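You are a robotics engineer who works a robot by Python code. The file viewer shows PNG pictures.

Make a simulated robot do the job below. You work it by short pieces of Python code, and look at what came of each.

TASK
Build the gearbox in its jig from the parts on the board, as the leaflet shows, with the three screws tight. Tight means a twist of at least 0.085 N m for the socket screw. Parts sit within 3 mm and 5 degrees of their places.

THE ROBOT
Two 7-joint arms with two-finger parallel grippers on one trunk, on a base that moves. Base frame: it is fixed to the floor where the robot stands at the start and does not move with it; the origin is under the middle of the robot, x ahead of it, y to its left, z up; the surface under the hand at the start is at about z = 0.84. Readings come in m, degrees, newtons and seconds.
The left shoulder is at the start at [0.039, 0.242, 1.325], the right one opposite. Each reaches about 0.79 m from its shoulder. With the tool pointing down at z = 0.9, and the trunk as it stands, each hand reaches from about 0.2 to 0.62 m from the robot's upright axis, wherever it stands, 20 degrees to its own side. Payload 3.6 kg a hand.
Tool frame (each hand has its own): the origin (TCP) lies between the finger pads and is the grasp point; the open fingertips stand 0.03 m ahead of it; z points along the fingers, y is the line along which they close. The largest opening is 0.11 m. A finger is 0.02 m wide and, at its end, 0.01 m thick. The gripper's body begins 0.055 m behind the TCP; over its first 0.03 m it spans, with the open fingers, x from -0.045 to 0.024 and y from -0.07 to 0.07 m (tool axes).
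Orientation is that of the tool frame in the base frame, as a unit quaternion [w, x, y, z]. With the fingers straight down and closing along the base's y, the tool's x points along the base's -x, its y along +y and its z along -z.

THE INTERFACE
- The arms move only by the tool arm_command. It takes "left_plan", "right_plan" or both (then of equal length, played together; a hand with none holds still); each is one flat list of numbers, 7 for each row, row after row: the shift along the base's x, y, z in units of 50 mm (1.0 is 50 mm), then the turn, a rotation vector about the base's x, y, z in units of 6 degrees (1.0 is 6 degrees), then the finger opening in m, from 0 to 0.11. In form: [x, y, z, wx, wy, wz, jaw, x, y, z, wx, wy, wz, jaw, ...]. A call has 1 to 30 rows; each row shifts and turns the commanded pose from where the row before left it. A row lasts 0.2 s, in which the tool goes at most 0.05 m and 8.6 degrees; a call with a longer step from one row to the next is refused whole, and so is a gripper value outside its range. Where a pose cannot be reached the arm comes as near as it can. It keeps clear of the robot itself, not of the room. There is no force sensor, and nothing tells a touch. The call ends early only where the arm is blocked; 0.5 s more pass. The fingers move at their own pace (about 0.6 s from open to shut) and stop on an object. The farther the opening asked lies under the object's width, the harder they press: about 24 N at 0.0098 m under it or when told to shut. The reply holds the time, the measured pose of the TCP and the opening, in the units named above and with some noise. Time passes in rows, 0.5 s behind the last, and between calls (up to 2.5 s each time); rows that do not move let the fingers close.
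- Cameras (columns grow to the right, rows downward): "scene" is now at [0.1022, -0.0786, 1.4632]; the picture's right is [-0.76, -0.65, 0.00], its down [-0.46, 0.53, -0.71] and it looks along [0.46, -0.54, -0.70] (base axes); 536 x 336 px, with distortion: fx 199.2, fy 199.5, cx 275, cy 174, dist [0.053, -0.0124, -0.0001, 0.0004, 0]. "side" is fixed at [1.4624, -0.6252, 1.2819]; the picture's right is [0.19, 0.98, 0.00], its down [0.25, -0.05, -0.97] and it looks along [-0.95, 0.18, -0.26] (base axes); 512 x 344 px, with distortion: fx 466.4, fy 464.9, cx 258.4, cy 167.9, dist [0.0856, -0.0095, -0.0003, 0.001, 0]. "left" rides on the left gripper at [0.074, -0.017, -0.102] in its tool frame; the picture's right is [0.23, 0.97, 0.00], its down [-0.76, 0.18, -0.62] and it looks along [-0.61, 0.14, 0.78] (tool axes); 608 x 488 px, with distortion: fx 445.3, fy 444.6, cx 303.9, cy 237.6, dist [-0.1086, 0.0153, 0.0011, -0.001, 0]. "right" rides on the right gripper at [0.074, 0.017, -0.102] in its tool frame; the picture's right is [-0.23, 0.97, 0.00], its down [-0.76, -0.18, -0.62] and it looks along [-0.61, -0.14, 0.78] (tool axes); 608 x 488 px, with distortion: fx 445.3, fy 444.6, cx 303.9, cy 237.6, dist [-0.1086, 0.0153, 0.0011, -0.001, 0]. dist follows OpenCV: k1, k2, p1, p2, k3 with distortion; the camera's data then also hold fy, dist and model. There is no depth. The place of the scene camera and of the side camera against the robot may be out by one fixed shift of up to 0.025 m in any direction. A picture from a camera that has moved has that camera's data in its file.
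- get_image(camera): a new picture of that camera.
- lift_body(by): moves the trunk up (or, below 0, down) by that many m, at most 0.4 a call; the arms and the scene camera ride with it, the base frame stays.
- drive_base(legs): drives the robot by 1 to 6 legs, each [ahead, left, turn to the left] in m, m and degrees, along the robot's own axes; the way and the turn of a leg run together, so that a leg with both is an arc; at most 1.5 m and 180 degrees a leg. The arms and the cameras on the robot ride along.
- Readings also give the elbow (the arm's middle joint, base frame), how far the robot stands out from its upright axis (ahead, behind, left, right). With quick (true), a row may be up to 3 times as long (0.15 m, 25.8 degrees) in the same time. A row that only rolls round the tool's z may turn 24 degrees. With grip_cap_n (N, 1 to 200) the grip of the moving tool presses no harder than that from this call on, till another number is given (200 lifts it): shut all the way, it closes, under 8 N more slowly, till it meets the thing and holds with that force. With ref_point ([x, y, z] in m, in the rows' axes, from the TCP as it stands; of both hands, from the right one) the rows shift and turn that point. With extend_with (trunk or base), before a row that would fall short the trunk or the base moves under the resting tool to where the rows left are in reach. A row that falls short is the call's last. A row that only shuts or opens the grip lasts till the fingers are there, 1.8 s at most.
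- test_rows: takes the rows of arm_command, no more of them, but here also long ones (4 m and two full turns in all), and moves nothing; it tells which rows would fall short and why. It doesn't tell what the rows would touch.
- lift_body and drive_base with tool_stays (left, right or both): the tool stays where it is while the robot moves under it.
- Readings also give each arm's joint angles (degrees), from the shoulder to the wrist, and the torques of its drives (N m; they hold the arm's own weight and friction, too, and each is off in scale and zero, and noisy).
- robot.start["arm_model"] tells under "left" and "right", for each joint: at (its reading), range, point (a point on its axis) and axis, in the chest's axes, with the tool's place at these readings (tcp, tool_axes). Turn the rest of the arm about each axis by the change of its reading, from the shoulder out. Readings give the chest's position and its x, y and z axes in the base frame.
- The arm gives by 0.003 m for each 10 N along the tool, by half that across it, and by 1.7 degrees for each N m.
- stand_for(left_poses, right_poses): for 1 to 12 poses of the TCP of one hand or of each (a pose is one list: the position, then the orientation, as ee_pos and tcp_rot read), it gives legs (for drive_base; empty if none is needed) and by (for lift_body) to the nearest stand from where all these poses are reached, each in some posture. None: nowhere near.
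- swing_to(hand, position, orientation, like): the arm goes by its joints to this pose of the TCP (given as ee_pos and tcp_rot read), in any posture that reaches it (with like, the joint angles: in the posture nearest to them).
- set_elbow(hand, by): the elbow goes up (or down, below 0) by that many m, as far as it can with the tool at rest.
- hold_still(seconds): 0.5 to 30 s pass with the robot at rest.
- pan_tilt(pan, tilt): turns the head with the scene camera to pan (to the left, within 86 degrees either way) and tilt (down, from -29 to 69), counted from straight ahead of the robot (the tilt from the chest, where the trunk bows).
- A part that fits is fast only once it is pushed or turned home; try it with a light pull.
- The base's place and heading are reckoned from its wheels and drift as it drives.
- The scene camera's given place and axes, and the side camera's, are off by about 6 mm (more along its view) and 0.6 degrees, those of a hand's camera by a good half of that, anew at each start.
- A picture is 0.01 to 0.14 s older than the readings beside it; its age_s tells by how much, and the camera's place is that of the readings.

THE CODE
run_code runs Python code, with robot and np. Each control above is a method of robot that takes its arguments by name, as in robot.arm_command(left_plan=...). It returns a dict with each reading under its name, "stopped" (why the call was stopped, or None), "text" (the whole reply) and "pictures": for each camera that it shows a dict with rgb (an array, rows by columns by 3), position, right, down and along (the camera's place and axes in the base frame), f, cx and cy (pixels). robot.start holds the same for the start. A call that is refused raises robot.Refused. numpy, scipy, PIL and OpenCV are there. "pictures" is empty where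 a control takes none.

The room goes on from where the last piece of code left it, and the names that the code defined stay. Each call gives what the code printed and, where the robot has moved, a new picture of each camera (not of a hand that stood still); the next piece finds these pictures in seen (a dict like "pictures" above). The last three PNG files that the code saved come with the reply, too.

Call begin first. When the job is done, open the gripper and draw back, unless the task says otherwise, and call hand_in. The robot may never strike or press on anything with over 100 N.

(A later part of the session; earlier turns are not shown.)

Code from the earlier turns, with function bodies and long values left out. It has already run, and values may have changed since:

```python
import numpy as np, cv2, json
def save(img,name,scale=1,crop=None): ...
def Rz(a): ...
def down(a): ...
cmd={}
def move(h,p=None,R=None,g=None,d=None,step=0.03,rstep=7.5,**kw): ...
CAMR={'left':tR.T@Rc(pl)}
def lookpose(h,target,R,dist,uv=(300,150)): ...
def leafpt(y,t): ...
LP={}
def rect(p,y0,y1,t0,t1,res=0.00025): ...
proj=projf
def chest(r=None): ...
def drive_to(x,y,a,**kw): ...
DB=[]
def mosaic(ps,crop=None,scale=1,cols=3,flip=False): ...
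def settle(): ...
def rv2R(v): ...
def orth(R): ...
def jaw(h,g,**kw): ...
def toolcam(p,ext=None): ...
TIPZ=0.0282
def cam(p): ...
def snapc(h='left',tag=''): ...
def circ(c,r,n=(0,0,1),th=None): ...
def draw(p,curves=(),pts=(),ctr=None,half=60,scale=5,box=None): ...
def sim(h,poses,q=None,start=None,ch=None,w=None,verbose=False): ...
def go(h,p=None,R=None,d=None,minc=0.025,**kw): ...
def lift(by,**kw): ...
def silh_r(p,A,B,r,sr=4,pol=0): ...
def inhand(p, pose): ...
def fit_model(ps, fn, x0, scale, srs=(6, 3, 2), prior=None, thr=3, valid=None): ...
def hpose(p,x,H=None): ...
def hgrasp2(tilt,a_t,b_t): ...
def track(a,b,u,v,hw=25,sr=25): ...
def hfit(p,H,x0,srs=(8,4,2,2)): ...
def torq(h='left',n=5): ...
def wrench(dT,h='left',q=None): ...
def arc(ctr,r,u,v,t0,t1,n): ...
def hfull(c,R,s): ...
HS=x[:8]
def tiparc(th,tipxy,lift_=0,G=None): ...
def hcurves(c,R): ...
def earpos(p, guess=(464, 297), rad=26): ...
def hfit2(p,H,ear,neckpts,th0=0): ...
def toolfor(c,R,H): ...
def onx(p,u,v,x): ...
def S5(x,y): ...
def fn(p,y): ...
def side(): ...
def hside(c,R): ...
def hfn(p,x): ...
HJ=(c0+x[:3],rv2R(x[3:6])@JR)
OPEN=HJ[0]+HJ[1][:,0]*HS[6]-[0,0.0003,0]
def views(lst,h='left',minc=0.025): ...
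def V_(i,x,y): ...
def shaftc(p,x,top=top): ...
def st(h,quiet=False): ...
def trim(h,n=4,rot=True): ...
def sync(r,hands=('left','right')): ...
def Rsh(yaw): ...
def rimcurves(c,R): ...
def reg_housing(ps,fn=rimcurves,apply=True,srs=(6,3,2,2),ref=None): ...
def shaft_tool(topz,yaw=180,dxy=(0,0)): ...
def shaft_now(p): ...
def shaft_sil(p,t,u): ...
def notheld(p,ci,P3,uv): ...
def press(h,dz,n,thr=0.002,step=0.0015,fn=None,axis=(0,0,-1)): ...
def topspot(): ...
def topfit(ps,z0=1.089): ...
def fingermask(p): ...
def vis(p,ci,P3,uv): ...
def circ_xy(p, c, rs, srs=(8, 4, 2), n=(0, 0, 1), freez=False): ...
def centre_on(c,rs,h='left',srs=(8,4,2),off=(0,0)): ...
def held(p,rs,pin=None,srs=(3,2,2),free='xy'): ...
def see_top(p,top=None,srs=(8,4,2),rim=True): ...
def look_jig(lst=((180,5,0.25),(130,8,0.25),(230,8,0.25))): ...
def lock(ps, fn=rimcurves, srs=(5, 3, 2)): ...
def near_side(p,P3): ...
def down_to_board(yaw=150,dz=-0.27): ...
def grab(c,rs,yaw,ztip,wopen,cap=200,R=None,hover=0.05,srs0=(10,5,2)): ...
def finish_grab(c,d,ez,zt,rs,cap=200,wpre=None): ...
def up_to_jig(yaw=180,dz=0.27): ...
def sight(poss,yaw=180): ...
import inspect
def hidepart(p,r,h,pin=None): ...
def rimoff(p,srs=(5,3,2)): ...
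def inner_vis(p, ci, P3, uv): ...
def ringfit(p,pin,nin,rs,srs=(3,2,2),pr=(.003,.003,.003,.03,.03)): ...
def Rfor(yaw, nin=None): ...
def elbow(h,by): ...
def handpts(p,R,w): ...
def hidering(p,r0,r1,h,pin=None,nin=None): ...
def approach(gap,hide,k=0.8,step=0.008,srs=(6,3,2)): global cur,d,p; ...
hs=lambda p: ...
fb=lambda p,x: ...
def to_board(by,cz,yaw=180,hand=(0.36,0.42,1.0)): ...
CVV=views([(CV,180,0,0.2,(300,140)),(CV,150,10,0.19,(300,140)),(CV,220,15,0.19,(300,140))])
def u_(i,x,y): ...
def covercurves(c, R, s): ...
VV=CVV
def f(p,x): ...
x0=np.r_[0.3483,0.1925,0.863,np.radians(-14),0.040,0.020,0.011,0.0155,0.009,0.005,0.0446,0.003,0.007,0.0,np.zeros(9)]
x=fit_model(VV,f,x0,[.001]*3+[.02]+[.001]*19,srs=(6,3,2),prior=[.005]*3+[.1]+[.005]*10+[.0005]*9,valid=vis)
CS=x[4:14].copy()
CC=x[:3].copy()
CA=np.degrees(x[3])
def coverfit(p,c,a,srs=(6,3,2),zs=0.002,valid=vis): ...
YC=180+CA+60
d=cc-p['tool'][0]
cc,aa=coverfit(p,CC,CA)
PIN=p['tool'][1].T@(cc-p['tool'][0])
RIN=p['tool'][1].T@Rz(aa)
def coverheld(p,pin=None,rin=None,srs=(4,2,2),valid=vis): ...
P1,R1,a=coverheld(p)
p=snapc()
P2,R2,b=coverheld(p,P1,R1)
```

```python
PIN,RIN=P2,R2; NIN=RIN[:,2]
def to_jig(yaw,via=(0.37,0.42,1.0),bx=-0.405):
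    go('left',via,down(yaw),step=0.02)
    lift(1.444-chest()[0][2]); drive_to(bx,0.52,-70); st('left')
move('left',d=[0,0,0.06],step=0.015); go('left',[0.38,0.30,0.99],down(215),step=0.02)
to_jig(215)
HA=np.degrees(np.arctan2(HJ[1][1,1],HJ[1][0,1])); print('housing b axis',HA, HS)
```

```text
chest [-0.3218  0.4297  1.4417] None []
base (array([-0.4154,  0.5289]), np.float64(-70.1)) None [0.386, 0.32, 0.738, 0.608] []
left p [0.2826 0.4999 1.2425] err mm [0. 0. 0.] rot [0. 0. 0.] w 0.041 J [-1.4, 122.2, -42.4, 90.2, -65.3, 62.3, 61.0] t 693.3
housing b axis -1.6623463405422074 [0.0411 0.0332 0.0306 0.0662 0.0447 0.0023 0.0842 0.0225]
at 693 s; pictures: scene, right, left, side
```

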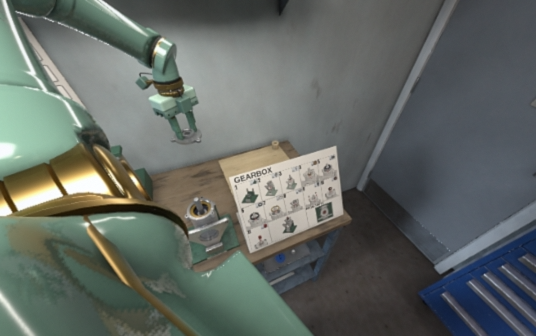

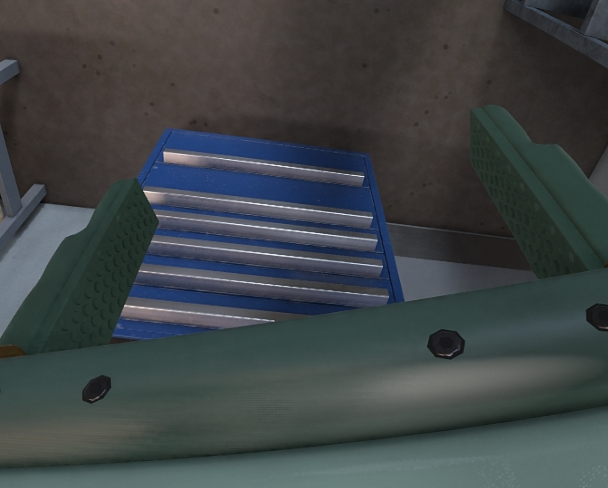

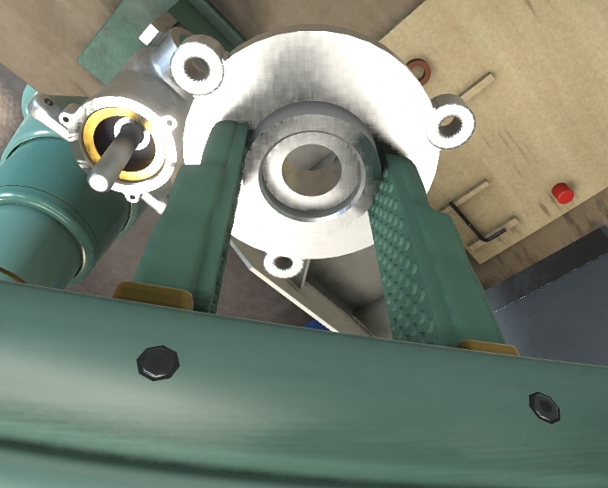

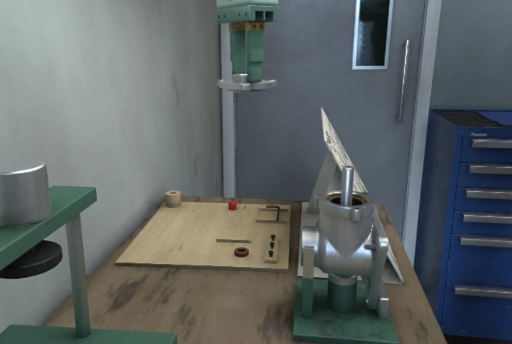

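```python
def hidecover(p):
    c=toolcam(p); m=fingermask(p); px=lambda P:np.round(proj(c,P)).astype(np.int32)
    for ctr,r in [(PIN,0.042)]+[(PIN+RIN@[0.0445*np.cos(t),0.0445*np.sin(t),0],0.0083) for t in np.radians([0,120,240])]:
        cv2.fillConvexPoly(m,cv2.convexHull(px(np.vstack([circ(ctr,r,NIN),circ(ctr-NIN*0.009,r,NIN)]))),0)
    p['fm']=m; return p
def rimpose(p,x0=(0,0,0,0),srs=(8,5,3,2),zs=.0006):
    f=lambda p,y:rimcurves(HJ[0]+y[:3],Rz(np.degrees(y[3]))@HJ[1])
    y=fit_model([p],f,np.array(x0,float),[.001]*3+[.02],srs=srs,valid=vis,prior=[.006,.006,zs,.05])
    t,R=p['tool']; Rk=R@RIN; ac=np.degrees(np.arctan2(Rk[1,0],Rk[0,0])); ah=HA-14.8+np.degrees(y[3]); d=OPEN+y[:3]-(t+R@PIN)
    print('rim off',np.round(y[:3]*1000,2),'yaw %.2f'%np.degrees(y[3]),'rim - part',np.round(d*1000,2),'housing-cover yaw %.2f'%(ah-ac)); return y,d,ah-ac,[a for a,_ in f(p,y)]
RT_=orth(Rz(HA-14.8)@RIN.T); print(RT_[:,2])
pp=np.r_[OPEN[:2],1.125]-RT_@PIN
print(sim('left',[(pp+[0.08,-0.02,0.04],RT_),(pp,RT_),(pp-[0,0,0.076],RT_)],verbose=True))
A=[]; Y=[]
for off in (RT_@[-0.015,0.10,0]+[0,0,0.045],RT_@[-0.015,-0.105,0]+[0,0,0.0]):
    o=off if off[1]>0 else off
    print(np.round(pp+o,3),sim('left',[(pp+o,RT_)]))
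```

```text
[-0.0026  0.0028 -1.    ]
   [  0. 125. -51. 110. -69.  44.  89.] [0.09 0.66 1.6 ] True 0.088
   [ -8. 129. -54. 127. -84.  23. 118.] [0.09 0.63 1.61] True 0.027
   [ -19.  115.  -47.  120. -109.   23.  139.] [0.12 0.63 1.54] True -0.005
(True, -0.005, array([ -19.,  115.,  -47.,  120., -109.,   23.,  139.]), 17)
[0.187 0.451 1.199] (True, 0.043, array([ -9., 125., -35., 111., -73.,  47., 100.]), 22)
[0.046 0.6   1.155] (False, 0.06, array([  14.,  130.,  -81.,  142., -128.,   28.,  146.]), 2)
at 693 s; pictures: none, as the robot has not moved
```

```python
go('left',pp+RT_@[-0.015,0.10,0]+[0,0,0.05],RT_,step=0.02); settle(); st('left')
p=hidecover(snapc()); y,d,da,cur=rimpose(p,srs=(16,10,5,3,2)); a=draw(p,cur,ctr=OPEN,half=110,scale=3.5)
P2,R2,b=coverheld(p)
go('left',pp+[y[0],y[1],0.05],RT_,step=0.02); move('left',d=[0,0,-0.055],step=0.015); settle(); st('left')
p=hidecover(snapc()); y,d,da,cur=rimpose(p,y,srs=(6,3,2))
save(np.hstack([a,draw(p,cur,box=(130,-30,490,190),scale=3.5)]),'a.png')
```

```text
left p [0.1889 0.4521 1.2038] err mm [ 1.7  0.9 -0.1] rot [-0.05 -0.18 -0.01] w 0.041 J [-10.3, 127.1, -35.3, 111.3, -69.8, 44.8, 98.8] t 695.5
fit med 0.34 inl 59/59
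rim off [-3.09 -0.62  1.07] yaw 0.38 rim - part [ -62.25   81.11 -133.42] housing-cover yaw 0.43
fit med 0.26 inl 166/184
held [ 0.62 -0.21 29.18] rot [ 0.32 -0.11  0.15]
left p [0.1259 0.5341 1.1495] err mm [-0.3  0.6  0.2] rot [0.01 0.04 0.4 ] w 0.041 J [-12.2, 129.9, -52.5, 126.9, -81.7, 19.3, 119.5] t 698.8
fit med 0.10 inl 37/38
rim off [-3.48 -0.67 -0.58] yaw 0.26 rim - part [ -0.2   -0.74 -81.18] housing-cover yaw -0.11
at 699 s; pictures: scene, left, side
```

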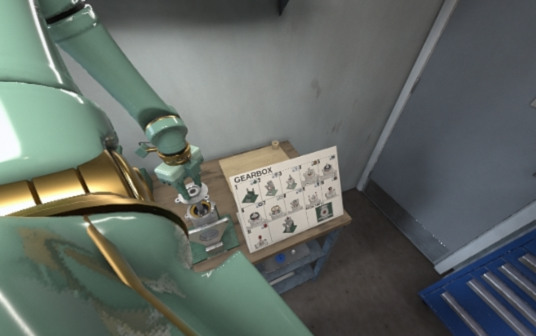

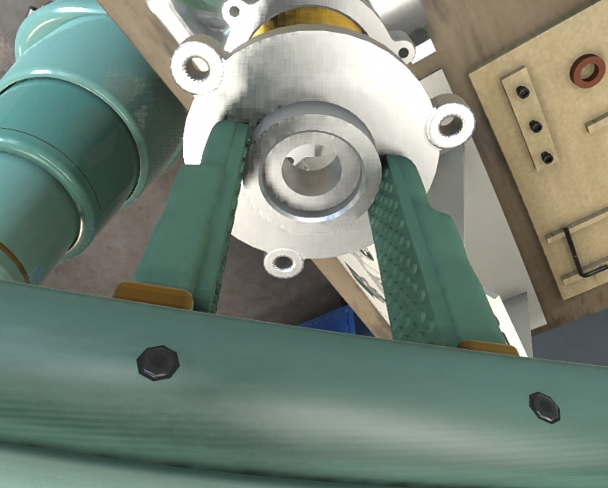

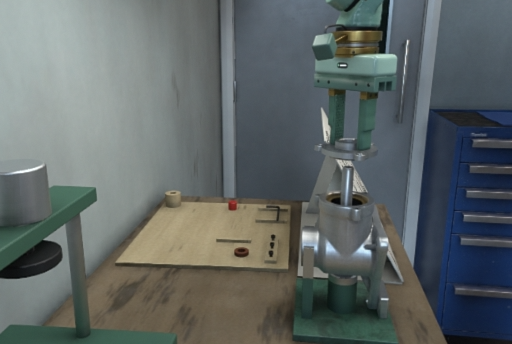

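```python
PIN,RIN=P2,R2; NIN=RIN[:,2]
move('left',d=[0,-0.0005,-0.012],step=0.006); settle(); st('left')
p=hidecover(snapc()); y,d,da,cur=rimpose(p,y,srs=(6,3,2))
hit=press('left',0.004,4,thr=0.0025,step=0.002)
p=hidecover(snapc()); y,d,da,cur=rimpose(p,y,srs=(6,3,2))
save(draw(p,cur,box=(130,-30,490,270),scale=3),'a.png')
```

```text
left p [0.1265 0.5342 1.1381] err mm [0.3 1.2 0.8] rot [0.01 0.04 0.4 ] w 0.041 J [-15.8, 128.6, -50.9, 125.8, -84.7, 17.3, 123.7] t 700.2
fit med 0.07 inl 36/36
rim off [-3.39 -0.35 -0.3 ] yaw 0.25 rim - part [ -0.7   -0.73 -69.37] housing-cover yaw 0.04
[ 127.3  532.6 1133.1] err [ 1.1 -0.5 -0.2] 
[ 127.7  533.2 1127.8] err [ 1.5  0.2 -1.5] 
[ 128.9  533.7 1124.8] err [ 2.7  0.6 -0.5] 
[ 127.4  534.6 1122.1] err [1.2 1.5 0.8] 
fit med 0.10 inl 32/32
rim off [-2.96  0.43 -0.54] yaw 0.23 rim - part [ -0.88  -0.01 -53.79] housing-cover yaw 0.05
at 705 s; pictures: scene, left, side, a.png
```

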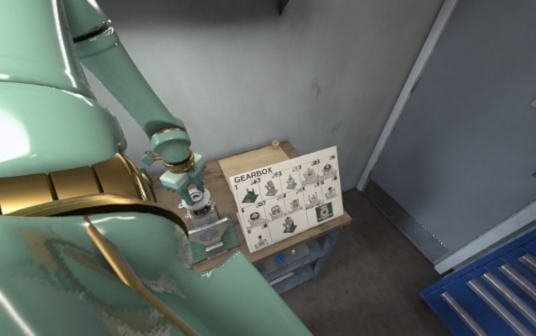

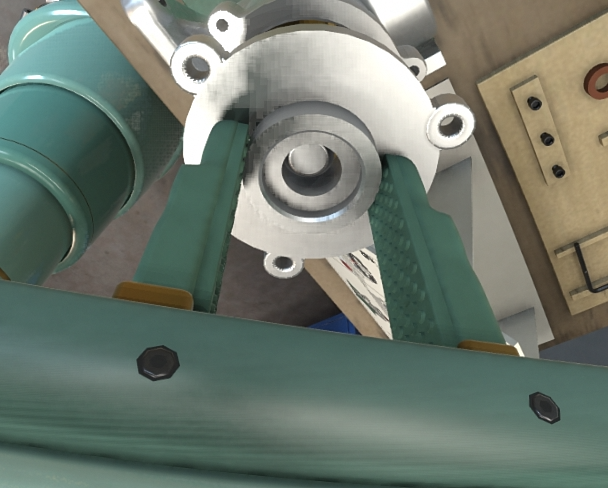

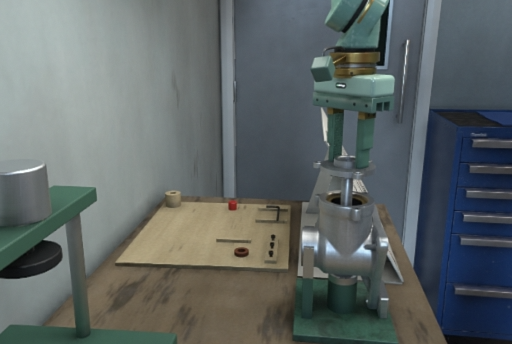

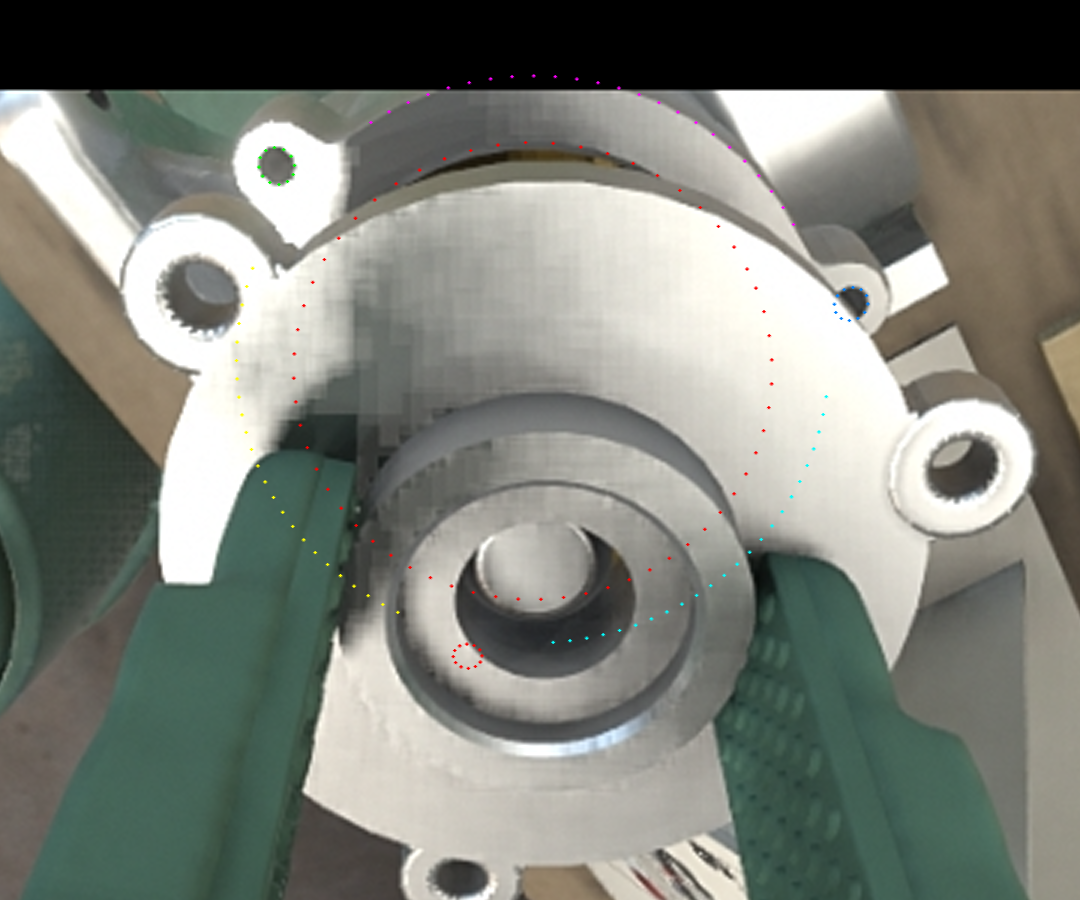

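```python
cmd['left']=(cmd['left'][0]+[0.0008,0.0005,0],cmd['left'][1])
move('left',d=[-0.0006,0,-0.003],step=0.003)
hit=press('left',0.008,2,thr=0.0025,step=0.003)
p=hidecover(snapc()); y,d,da,cur=rimpose(p,y,srs=(6,3,2)); a=draw(p,cur,box=(130,-10,490,200),scale=2.5)
if not hit: hit=press('left',0.008,2,thr=0.0025,step=0.003)
p=hidecover(snapc())
P2,R2,b=coverheld(p)
s_=side()
save(np.vstack([a,draw(p,cur,box=(130,-10,490,200),scale=2.5)]),'a.png')
save(draw(s_,[],ctr=OPEN,half=45,scale=8),'b.png')
```

```text
[ 126.6  534.2 1111. ] err [0.2 0.6 0.7] 
[ 126.4  533.4 1102.8] err [ 0.1 -0.1  0.5] 
fit med 0.18 inl 39/40
rim off [-2.48 -0.24 -0.09] yaw 0.23 rim - part [  0.5    0.1  -34.28] housing-cover yaw 0.01
[ 125.4  533.4 1093.8] err [-1.  -0.2 -0.5] 
[ 125.7  535.3 1087.1] err [-0.7  1.7  0.8] 
fit med 0.29 inl 147/167
held [ 0.66 -0.21 29.27] rot [ 0.01  0.15 -0.  ]
at 711 s; pictures: scene, left, side, a.png, b.png
```

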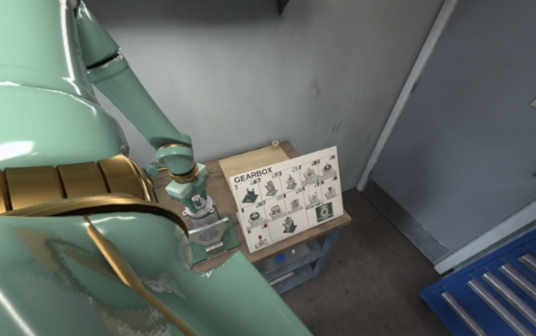

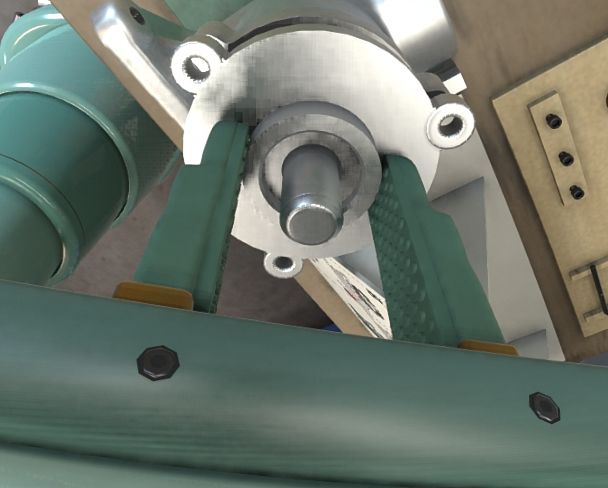

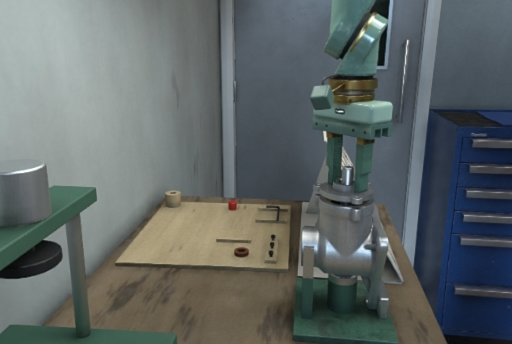

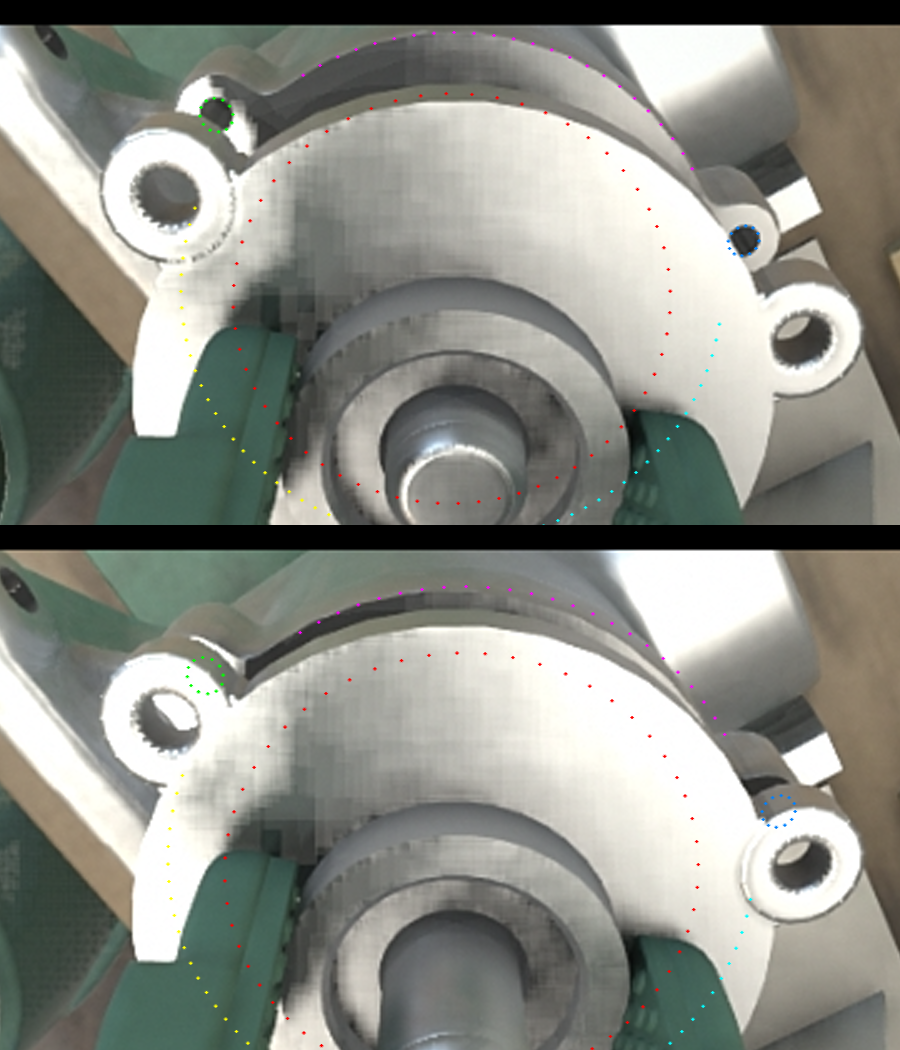

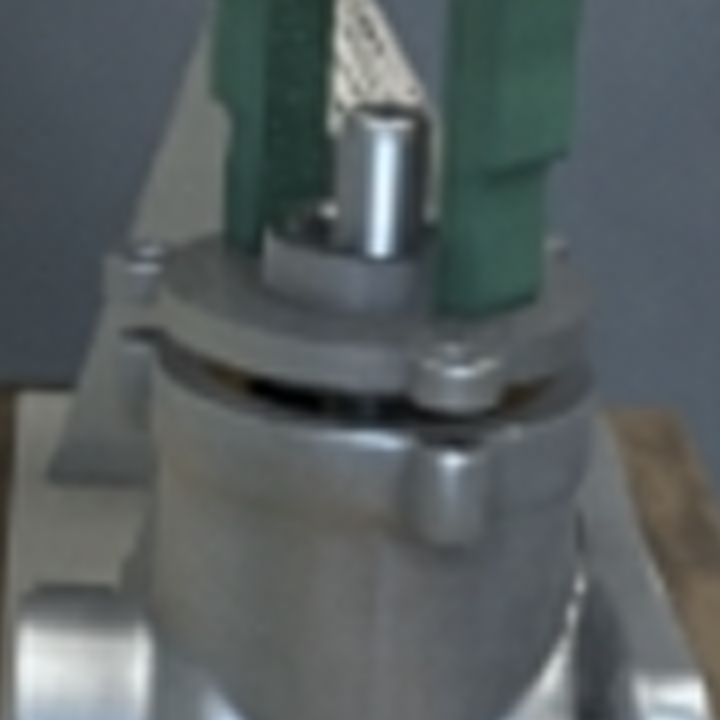

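```python
hit=press('left',0.002,8,thr=0.0024,step=0.001)
p=hidecover(snapc())
P2,R2,b=coverheld(p)
s_=side()
save(draw(p,[],box=(130,-10,490,300),scale=2.5),'a.png')
save(draw(s_,[],ctr=OPEN,half=45,scale=8),'b.png')
```

```text
[ 126.9  534.  1084.5] err [0.5 0.5 0.2] 
[ 126.1  533.4 1082.5] err [-0.3 -0.1  0.2] 
[ 126.2  533.7 1080. ] err [-0.2  0.1 -0.3] 
[ 126.8  534.5 1077.5] err [ 0.4  1.  -0.8] 
[ 126.4  533.9 1077.4] err [0.  0.4 1.1] 
[ 126.5  533.8 1077.4] err [0.1 0.3 3.1] 
fit med 0.25 inl 145/162
held [ 0.65 -0.22 29.28] rot [0.01 0.15 0.02]
at 718 s; pictures: scene, left, side, a.png, b.png
```

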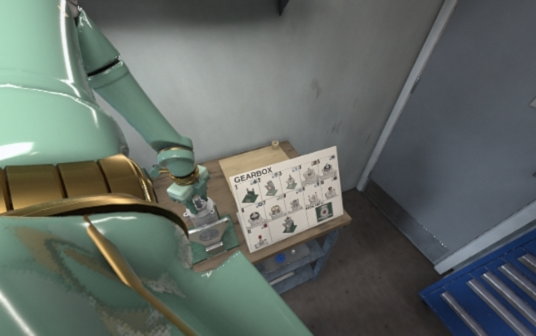

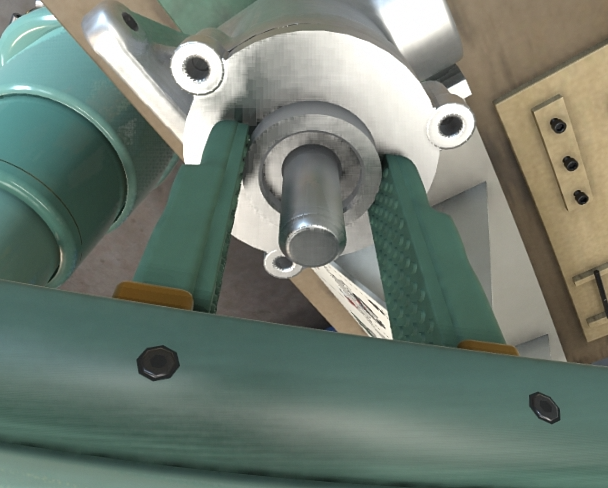

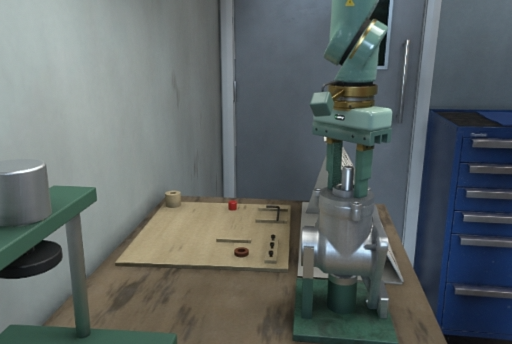

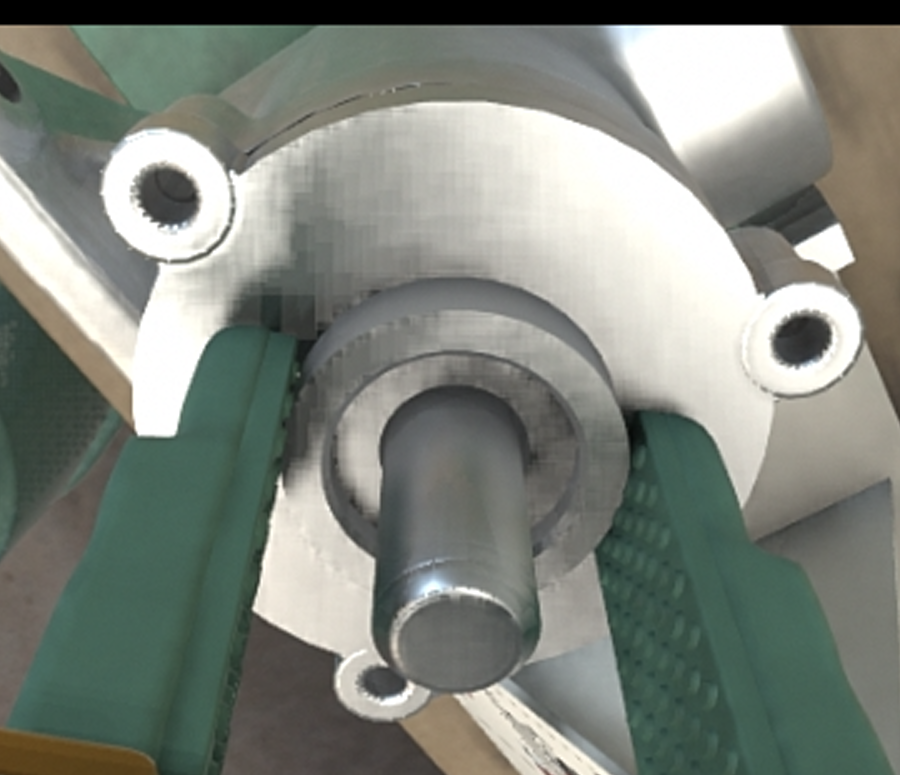

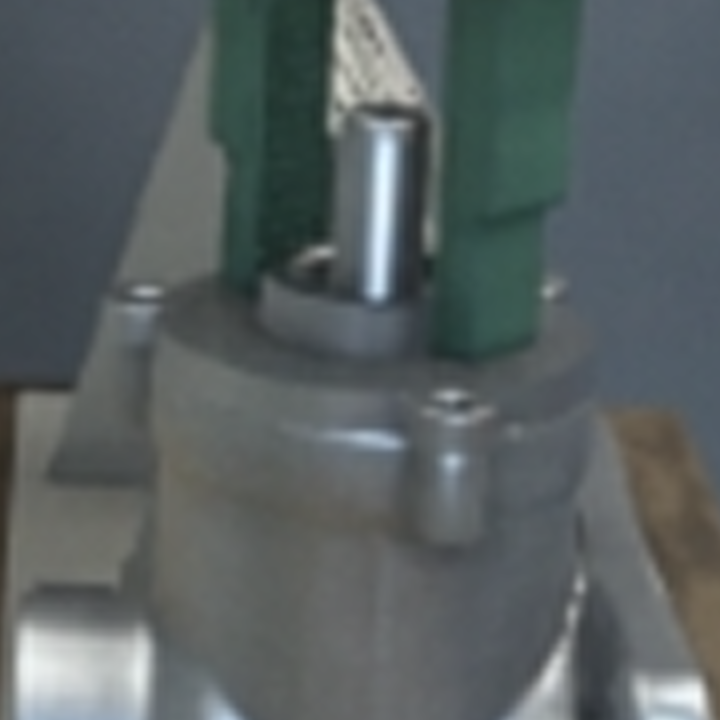

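```python
move('left',d=[0,0,0.0022],step=0.002); jaw('left',0.06); move('left',d=[0,0,0.07],step=0.02); jaw('left',0.11); st('left')
COV=np.r_[OPEN[:2]+y[:2],1.0482]; COVA=HA-14.8+0.23
ears=lambda:[COV+0.0445*np.array([np.cos(t),np.sin(t),0]) for t in np.radians(COVA+np.array([0,120,240]))]
print(ears())
# camera straight above a hole: pitch so that the ray through uv is vertical
def Rvert(yaw,uv):
    dd=CAMR['left']@np.array([(uv[0]-303.9)/445,(uv[1]-237.6)/445,1]); dd/=np.linalg.norm(dd)
    return Rfor(yaw,-dd)
for e in ears():
    for yaw in (180,210):
        R=Rvert(yaw,(300,60)); pp=lookpose('left',e,R,0.2,(300,60)); print(yaw,np.round(pp,3),np.round(R[:,2],2),sim('left',[(pp,R)]))
```

```text
left p [0.1259 0.5332 1.1475] err mm [-0.5 -0.4  1. ] rot [-0.13 -0.04  0.4 ] w 0.1096 J [-13.9, 129.9, -51.9, 126.5, -81.0, 18.0, 119.6] t 721.9
[array([0.1697, 0.522 , 1.0482]), array([0.1164, 0.5777, 1.0482]), array([0.0948, 0.5037, 1.0482])]
180 [0.128 0.512 1.129] [ 0.28  0.06 -0.96] (True, 0.018, array([ -20.,  123.,  -40.,  133., -144.,   43.,  128.]), 11)
210 [0.138 0.492 1.129] [ 0.21  0.19 -0.96] (True, -0.003, array([ -36.,  134.,  -27.,  125., -116.,   34.,  147.]), 12)
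180 [0.074 0.567 1.129] [ 0.28  0.06 -0.96] (False, 0.02, array([  -1.,  119.,  -63.,  142., -162.,   54.,  130.]), 2)
210 [0.085 0.548 1.129] [ 0.21  0.19 -0.96] (True, 0.026, array([ -20.,  123.,  -41.,  139., -140.,   49.,  153.]), 5)
180 [0.053 0.493 1.129] [ 0.28  0.06 -0.96] (False, 0.036, array([ -27.,  118.,  -26.,  142., -153.,   64.,  132.]), 2)
210 [0.064 0.474 1.129] [ 0.21  0.19 -0.96] (True, 0.025, array([ -37.,  126.,  -14.,  136., -130.,   57.,  154.]), 8)
at 722 s; pictures: scene, left, side
```

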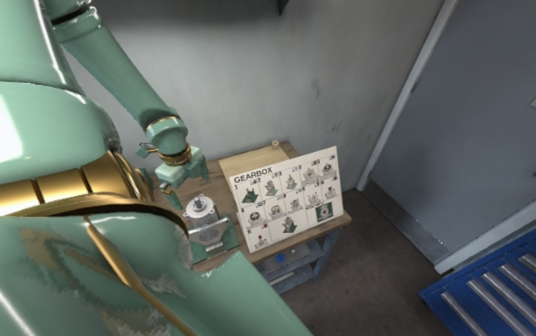

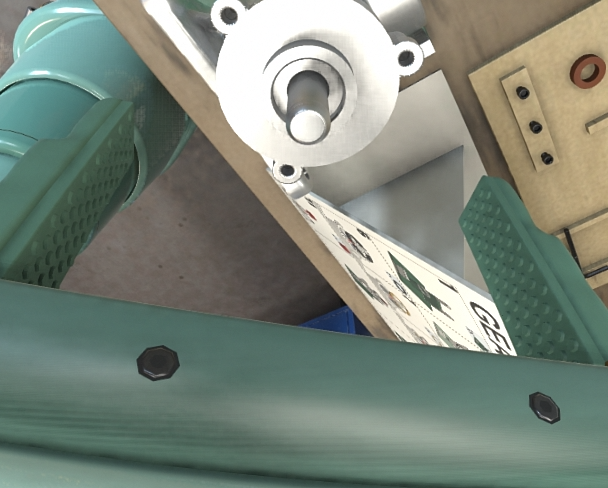

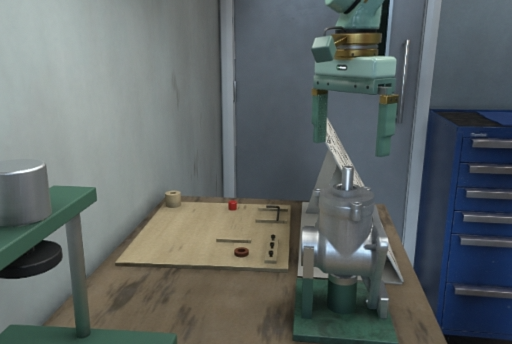

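```python
move('left',d=[0,0,0.01],g=0.05)
HV=[]
for k,yaw in ((0,190),(1,215)):
    e=ears()[k]; R=Rvert(yaw,(300,45)); pp=lookpose('left',e,R,0.208,(300,45)); print(pp,sim('left',[(pp,R)]))
    go('left',pp,R,minc=0.012); settle(); st('left'); HV.append([snapc() for _ in range(4)])
out=[]
for k,ps_ in enumerate(HV):
    q=dict(ps_[0]); q['rgb']=np.mean([a['rgb'] for a in ps_],0).astype(np.uint8); 
    cc,aa=coverfit(q,COV,COVA); e=cc+0.0445*np.array([np.cos(np.radians(aa+120*k)),np.sin(np.radians(aa+120*k)),0]); print('cam-e',(q['position']-e)*1000)
    g=dict(q); g['rgb']=(255*(q['rgb']/255.)**0.6).astype(np.uint8)
    out.append(draw(g,[circ(e,0.0073)],ctr=e,half=22,scale=16))
save(np.hstack(out),'a.png')
```

```text
[0.1268 0.5032 1.138 ] (True, 0.013, array([ -24.,  128.,  -36.,  132., -132.,   38.,  134.]), 12)
left p [0.1267 0.5026 1.1383] err mm [-0.1 -0.6  0.3] rot [-0.29 -0.1   0.13] w 0.0495 J [-25.4, 129.6, -35.6, 132.2, -133.7, 36.7, 137.5] t 725.1
[0.0855 0.5425 1.138 ] (True, 0.02, array([ -11.,  121.,  -45.,  139., -133.,   53.,  147.]), 5)
left p [0.0851 0.543  1.1375] err mm [-0.4  0.5 -0.5] rot [-0.28 -0.29  0.19] w 0.0495 J [-15.9, 123.4, -42.8, 138.9, -134.4, 48.6, 152.9] t 726.8
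fit med 0.11 inl 152/159
cover [ 126.48  534.02 1048.2 ] -16.37 rel [  0.29  31.27 -89.56]
cam-e [ -4.6322   2.2986 200.6216]
fit med 0.16 inl 149/165
cover [ 126.27  534.99 1049.06] -16.27 rel [ 41.84  -9.15 -88.26]
cam-e [ -5.489    1.2345 199.3272]
at 727 s; pictures: scene, left, side, a.png
```

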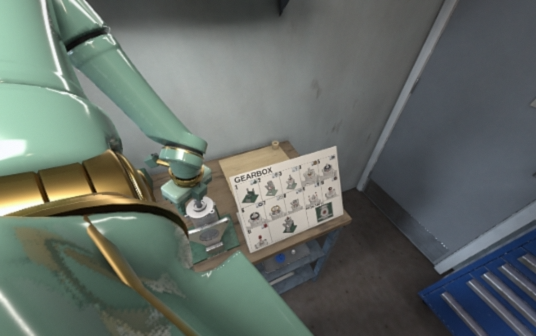

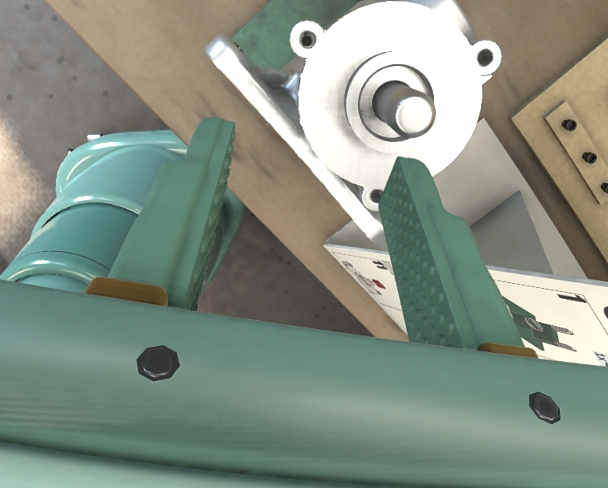

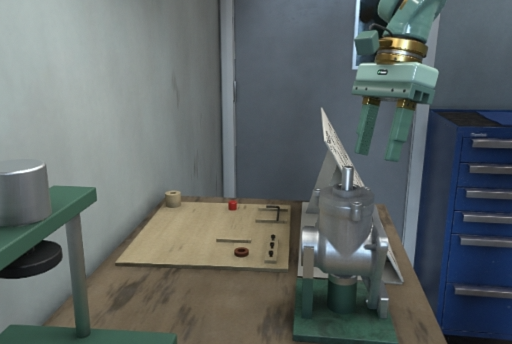

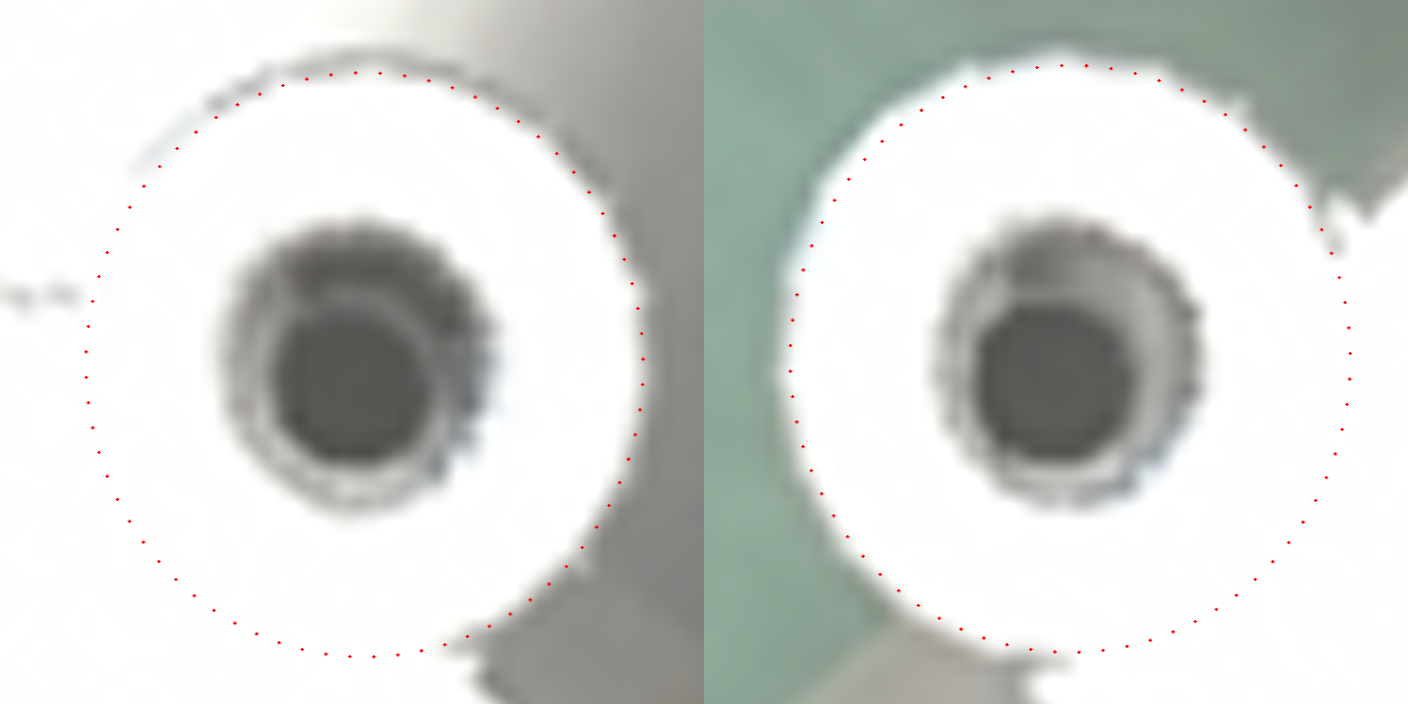

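```python
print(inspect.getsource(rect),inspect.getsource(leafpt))
print([(p['id'],p['tag']) for p in DB[:30]], len(DB))
save(mosaic(DB[:12],scale=0.7,cols=4),'a.png')
```

```text
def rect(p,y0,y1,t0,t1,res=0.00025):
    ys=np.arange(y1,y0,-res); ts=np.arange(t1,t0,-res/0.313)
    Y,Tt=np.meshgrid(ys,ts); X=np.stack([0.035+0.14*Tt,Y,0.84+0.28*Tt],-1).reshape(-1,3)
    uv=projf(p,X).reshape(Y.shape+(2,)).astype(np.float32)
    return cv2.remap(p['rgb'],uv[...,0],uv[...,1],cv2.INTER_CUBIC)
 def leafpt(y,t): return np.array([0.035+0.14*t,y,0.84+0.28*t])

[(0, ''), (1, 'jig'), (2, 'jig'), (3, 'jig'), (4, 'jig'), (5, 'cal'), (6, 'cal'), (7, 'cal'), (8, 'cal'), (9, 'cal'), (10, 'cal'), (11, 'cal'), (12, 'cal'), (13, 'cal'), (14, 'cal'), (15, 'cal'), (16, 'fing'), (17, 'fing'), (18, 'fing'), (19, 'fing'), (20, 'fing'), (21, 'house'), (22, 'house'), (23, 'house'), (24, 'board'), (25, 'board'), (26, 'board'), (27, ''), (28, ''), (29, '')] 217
at 727 s; pictures: a.png
```

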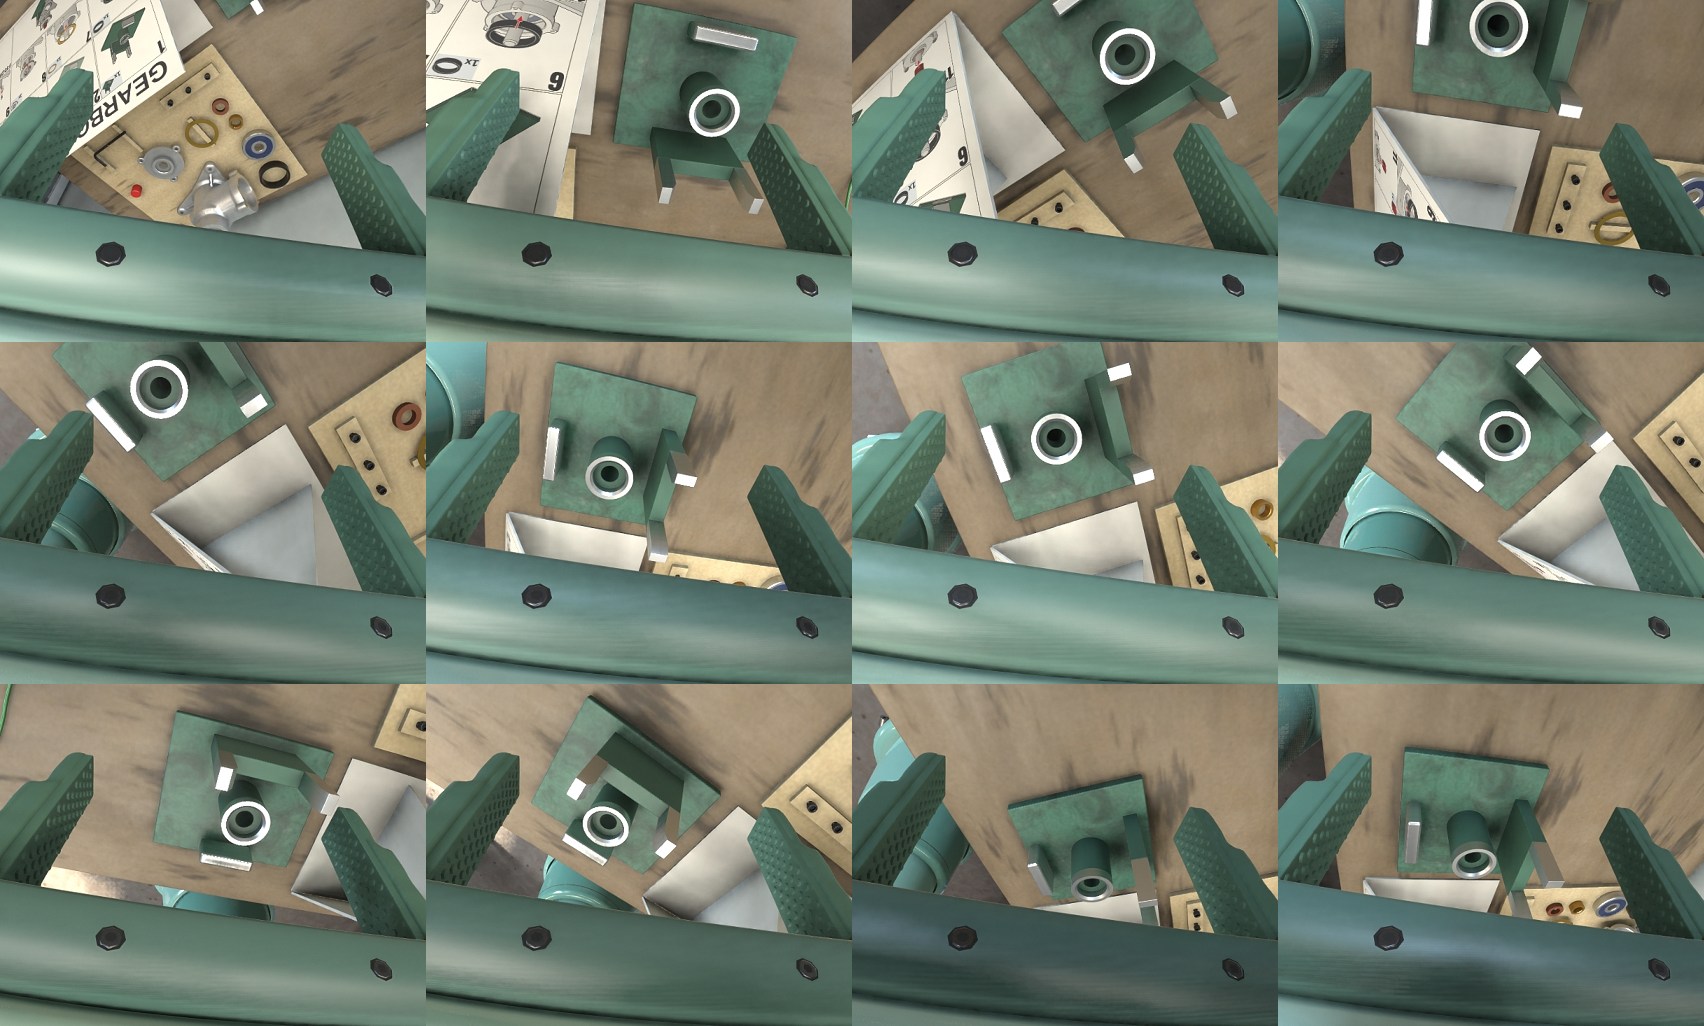

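```python
import os
print(os.listdir('.'))
def ispic(v): return isinstance(v,dict) and 'rgb' in v
for n,v in list(globals().items()):
    if ispic(v): print(n,'pic',v.get('id'),np.round(v['position'],2))
    elif isinstance(v,(list,tuple)) and len(v) and all(ispic(a) for a in v): print(n,len(v),[a.get('id') for a in v][:8])
    elif isinstance(v,dict) and len(v) and all(ispic(a) for a in v.values()): print(n,'dict',list(v))
```

```text
['now.json', '.link', '.new', 'a.png', '.mark', 'c.png', '.shown', 'printed.txt', 'pics', 'b.png']
seen dict ['scene', 'right', 'left', 'side']
p pic 208 [0.16 0.59 1.17]
P dict ['scene', 'right', 'left', 'side']
sc pic None [ 0.1  -0.08  1.46]
sd pic None [ 1.46 -0.63  1.28]
rr pic None [ 0.26 -0.36  1.36]
pc pic 106 [0.45 0.03 1.19]
pl pic None [-0.28  0.35  1.37]
pr pic None [-0.33 -0.07  1.36]
L0 pic None [-0.26  0.23  1.16]
LP dict ['a', 'b', 'c', 'a2', 'b2', 'c2']
PT dict ['scene', 'right', 'left', 'side']
DB 217 [0, 1, 2, 3, 4, 5, 6, 7]
q pic 213 [0.11 0.58 1.25]
p0 pic 0 [0.09 0.5  1.35]
JV 4 [1, 2, 3, 4]
V 15 [5, 6, 7, 8, 9, 10, 11, 12]
Cm 15 [5, 6, 7, 8, 9, 10, 11, 12]
Cc 15 [5, 6, 7, 8, 9, 10, 11, 12]
FV 5 [16, 17, 18, 19, 20]
g pic 213 [0.11 0.58 1.25]
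L 5 [70, 71, 72, 73, 74]
C 15 [5, 6, 7, 8, 9, 10, 11, 12]
BV 3 [24, 25, 26]
AV 6 [21, 22, 23, 24, 25, 26]
AV2 6 [21, 22, 23, 24, 25, 26]
ps 2 [193, 194]
s_ pic None [0.19 1.22 1.28]
p1 pic 29 [0.47 0.43 1.16]
p2 pic 150 [0.49 0.39 1.01]
p3 pic 31 [0.49 0.41 1.07]
DV 4 [35, 36, 37, 38]
p4 pic 39 [0.5  0.35 1.04]
p5 pic 40 [0.5  0.31 1.02]
p6 pic 41 [0.5  0.31 1.02]
p7 pic 42 [0.5  0.31 1.03]
p8 pic 43 [0.5  0.32 1.04]
p9 pic 44 [0.5  0.32 1.04]
pa pic 117 [0.22 0.55 1.2 ]
pb pic 105 [0.45 0.03 1.13]
pd pic 48 [0.49 0.4  1.12]
pe pic 49 [0.5  0.43 1.02]
pf pic 50 [0.5  0.38 0.99]
pg pic 51 [0.5  0.35 0.99]
ph pic 64 [0.5  0.35 0.99]
q0_ pic 53 [0.5  0.35 0.99]
q1_ pic 57 [0.5  0.34 0.98]
qa_ pic 58 [0.5  0.34 0.98]
qb_ pic 59 [0.5  0.34 0.98]
CURP 1 [83]
pi_ pic 63 [0.49 0.43 1.03]
pj pic 65 [0.5  0.34 0.98]
pk pic 66 [0.5  0.34 0.98]
pu pic 79 [0.4  0.43 1.07]
pv pic 91 [0.22 0.55 1.08]
sv pic None [0.19 1.22 1.28]
HV2 3 [92, 93, 94]
IV 1 [95]
KV 4 [96, 97, 98, 99]
SV 3 [175, 176, 177]
RV 3 [107, 108, 109]
JV2 2 [126, 127]
PV 3 [128, 129, 130]
PV2 3 [128, 129, 130]
JV3 3 [144, 145, 146]
JL 3 [144, 145, 146]
tc pic 167 [ 0.07 -0.02 -0.1 ]
CVV 3 [195, 196, 197]
VV 3 [195, 196, 197]
ps_ 4 [213, 214, 215, 216]
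at 727 s; pictures: none, as the robot has not moved
```

```python
save(mosaic(list(LP.values()),scale=1,cols=3,flip=True),'a.png')
```

```text
at 727 s; pictures: a.png
```

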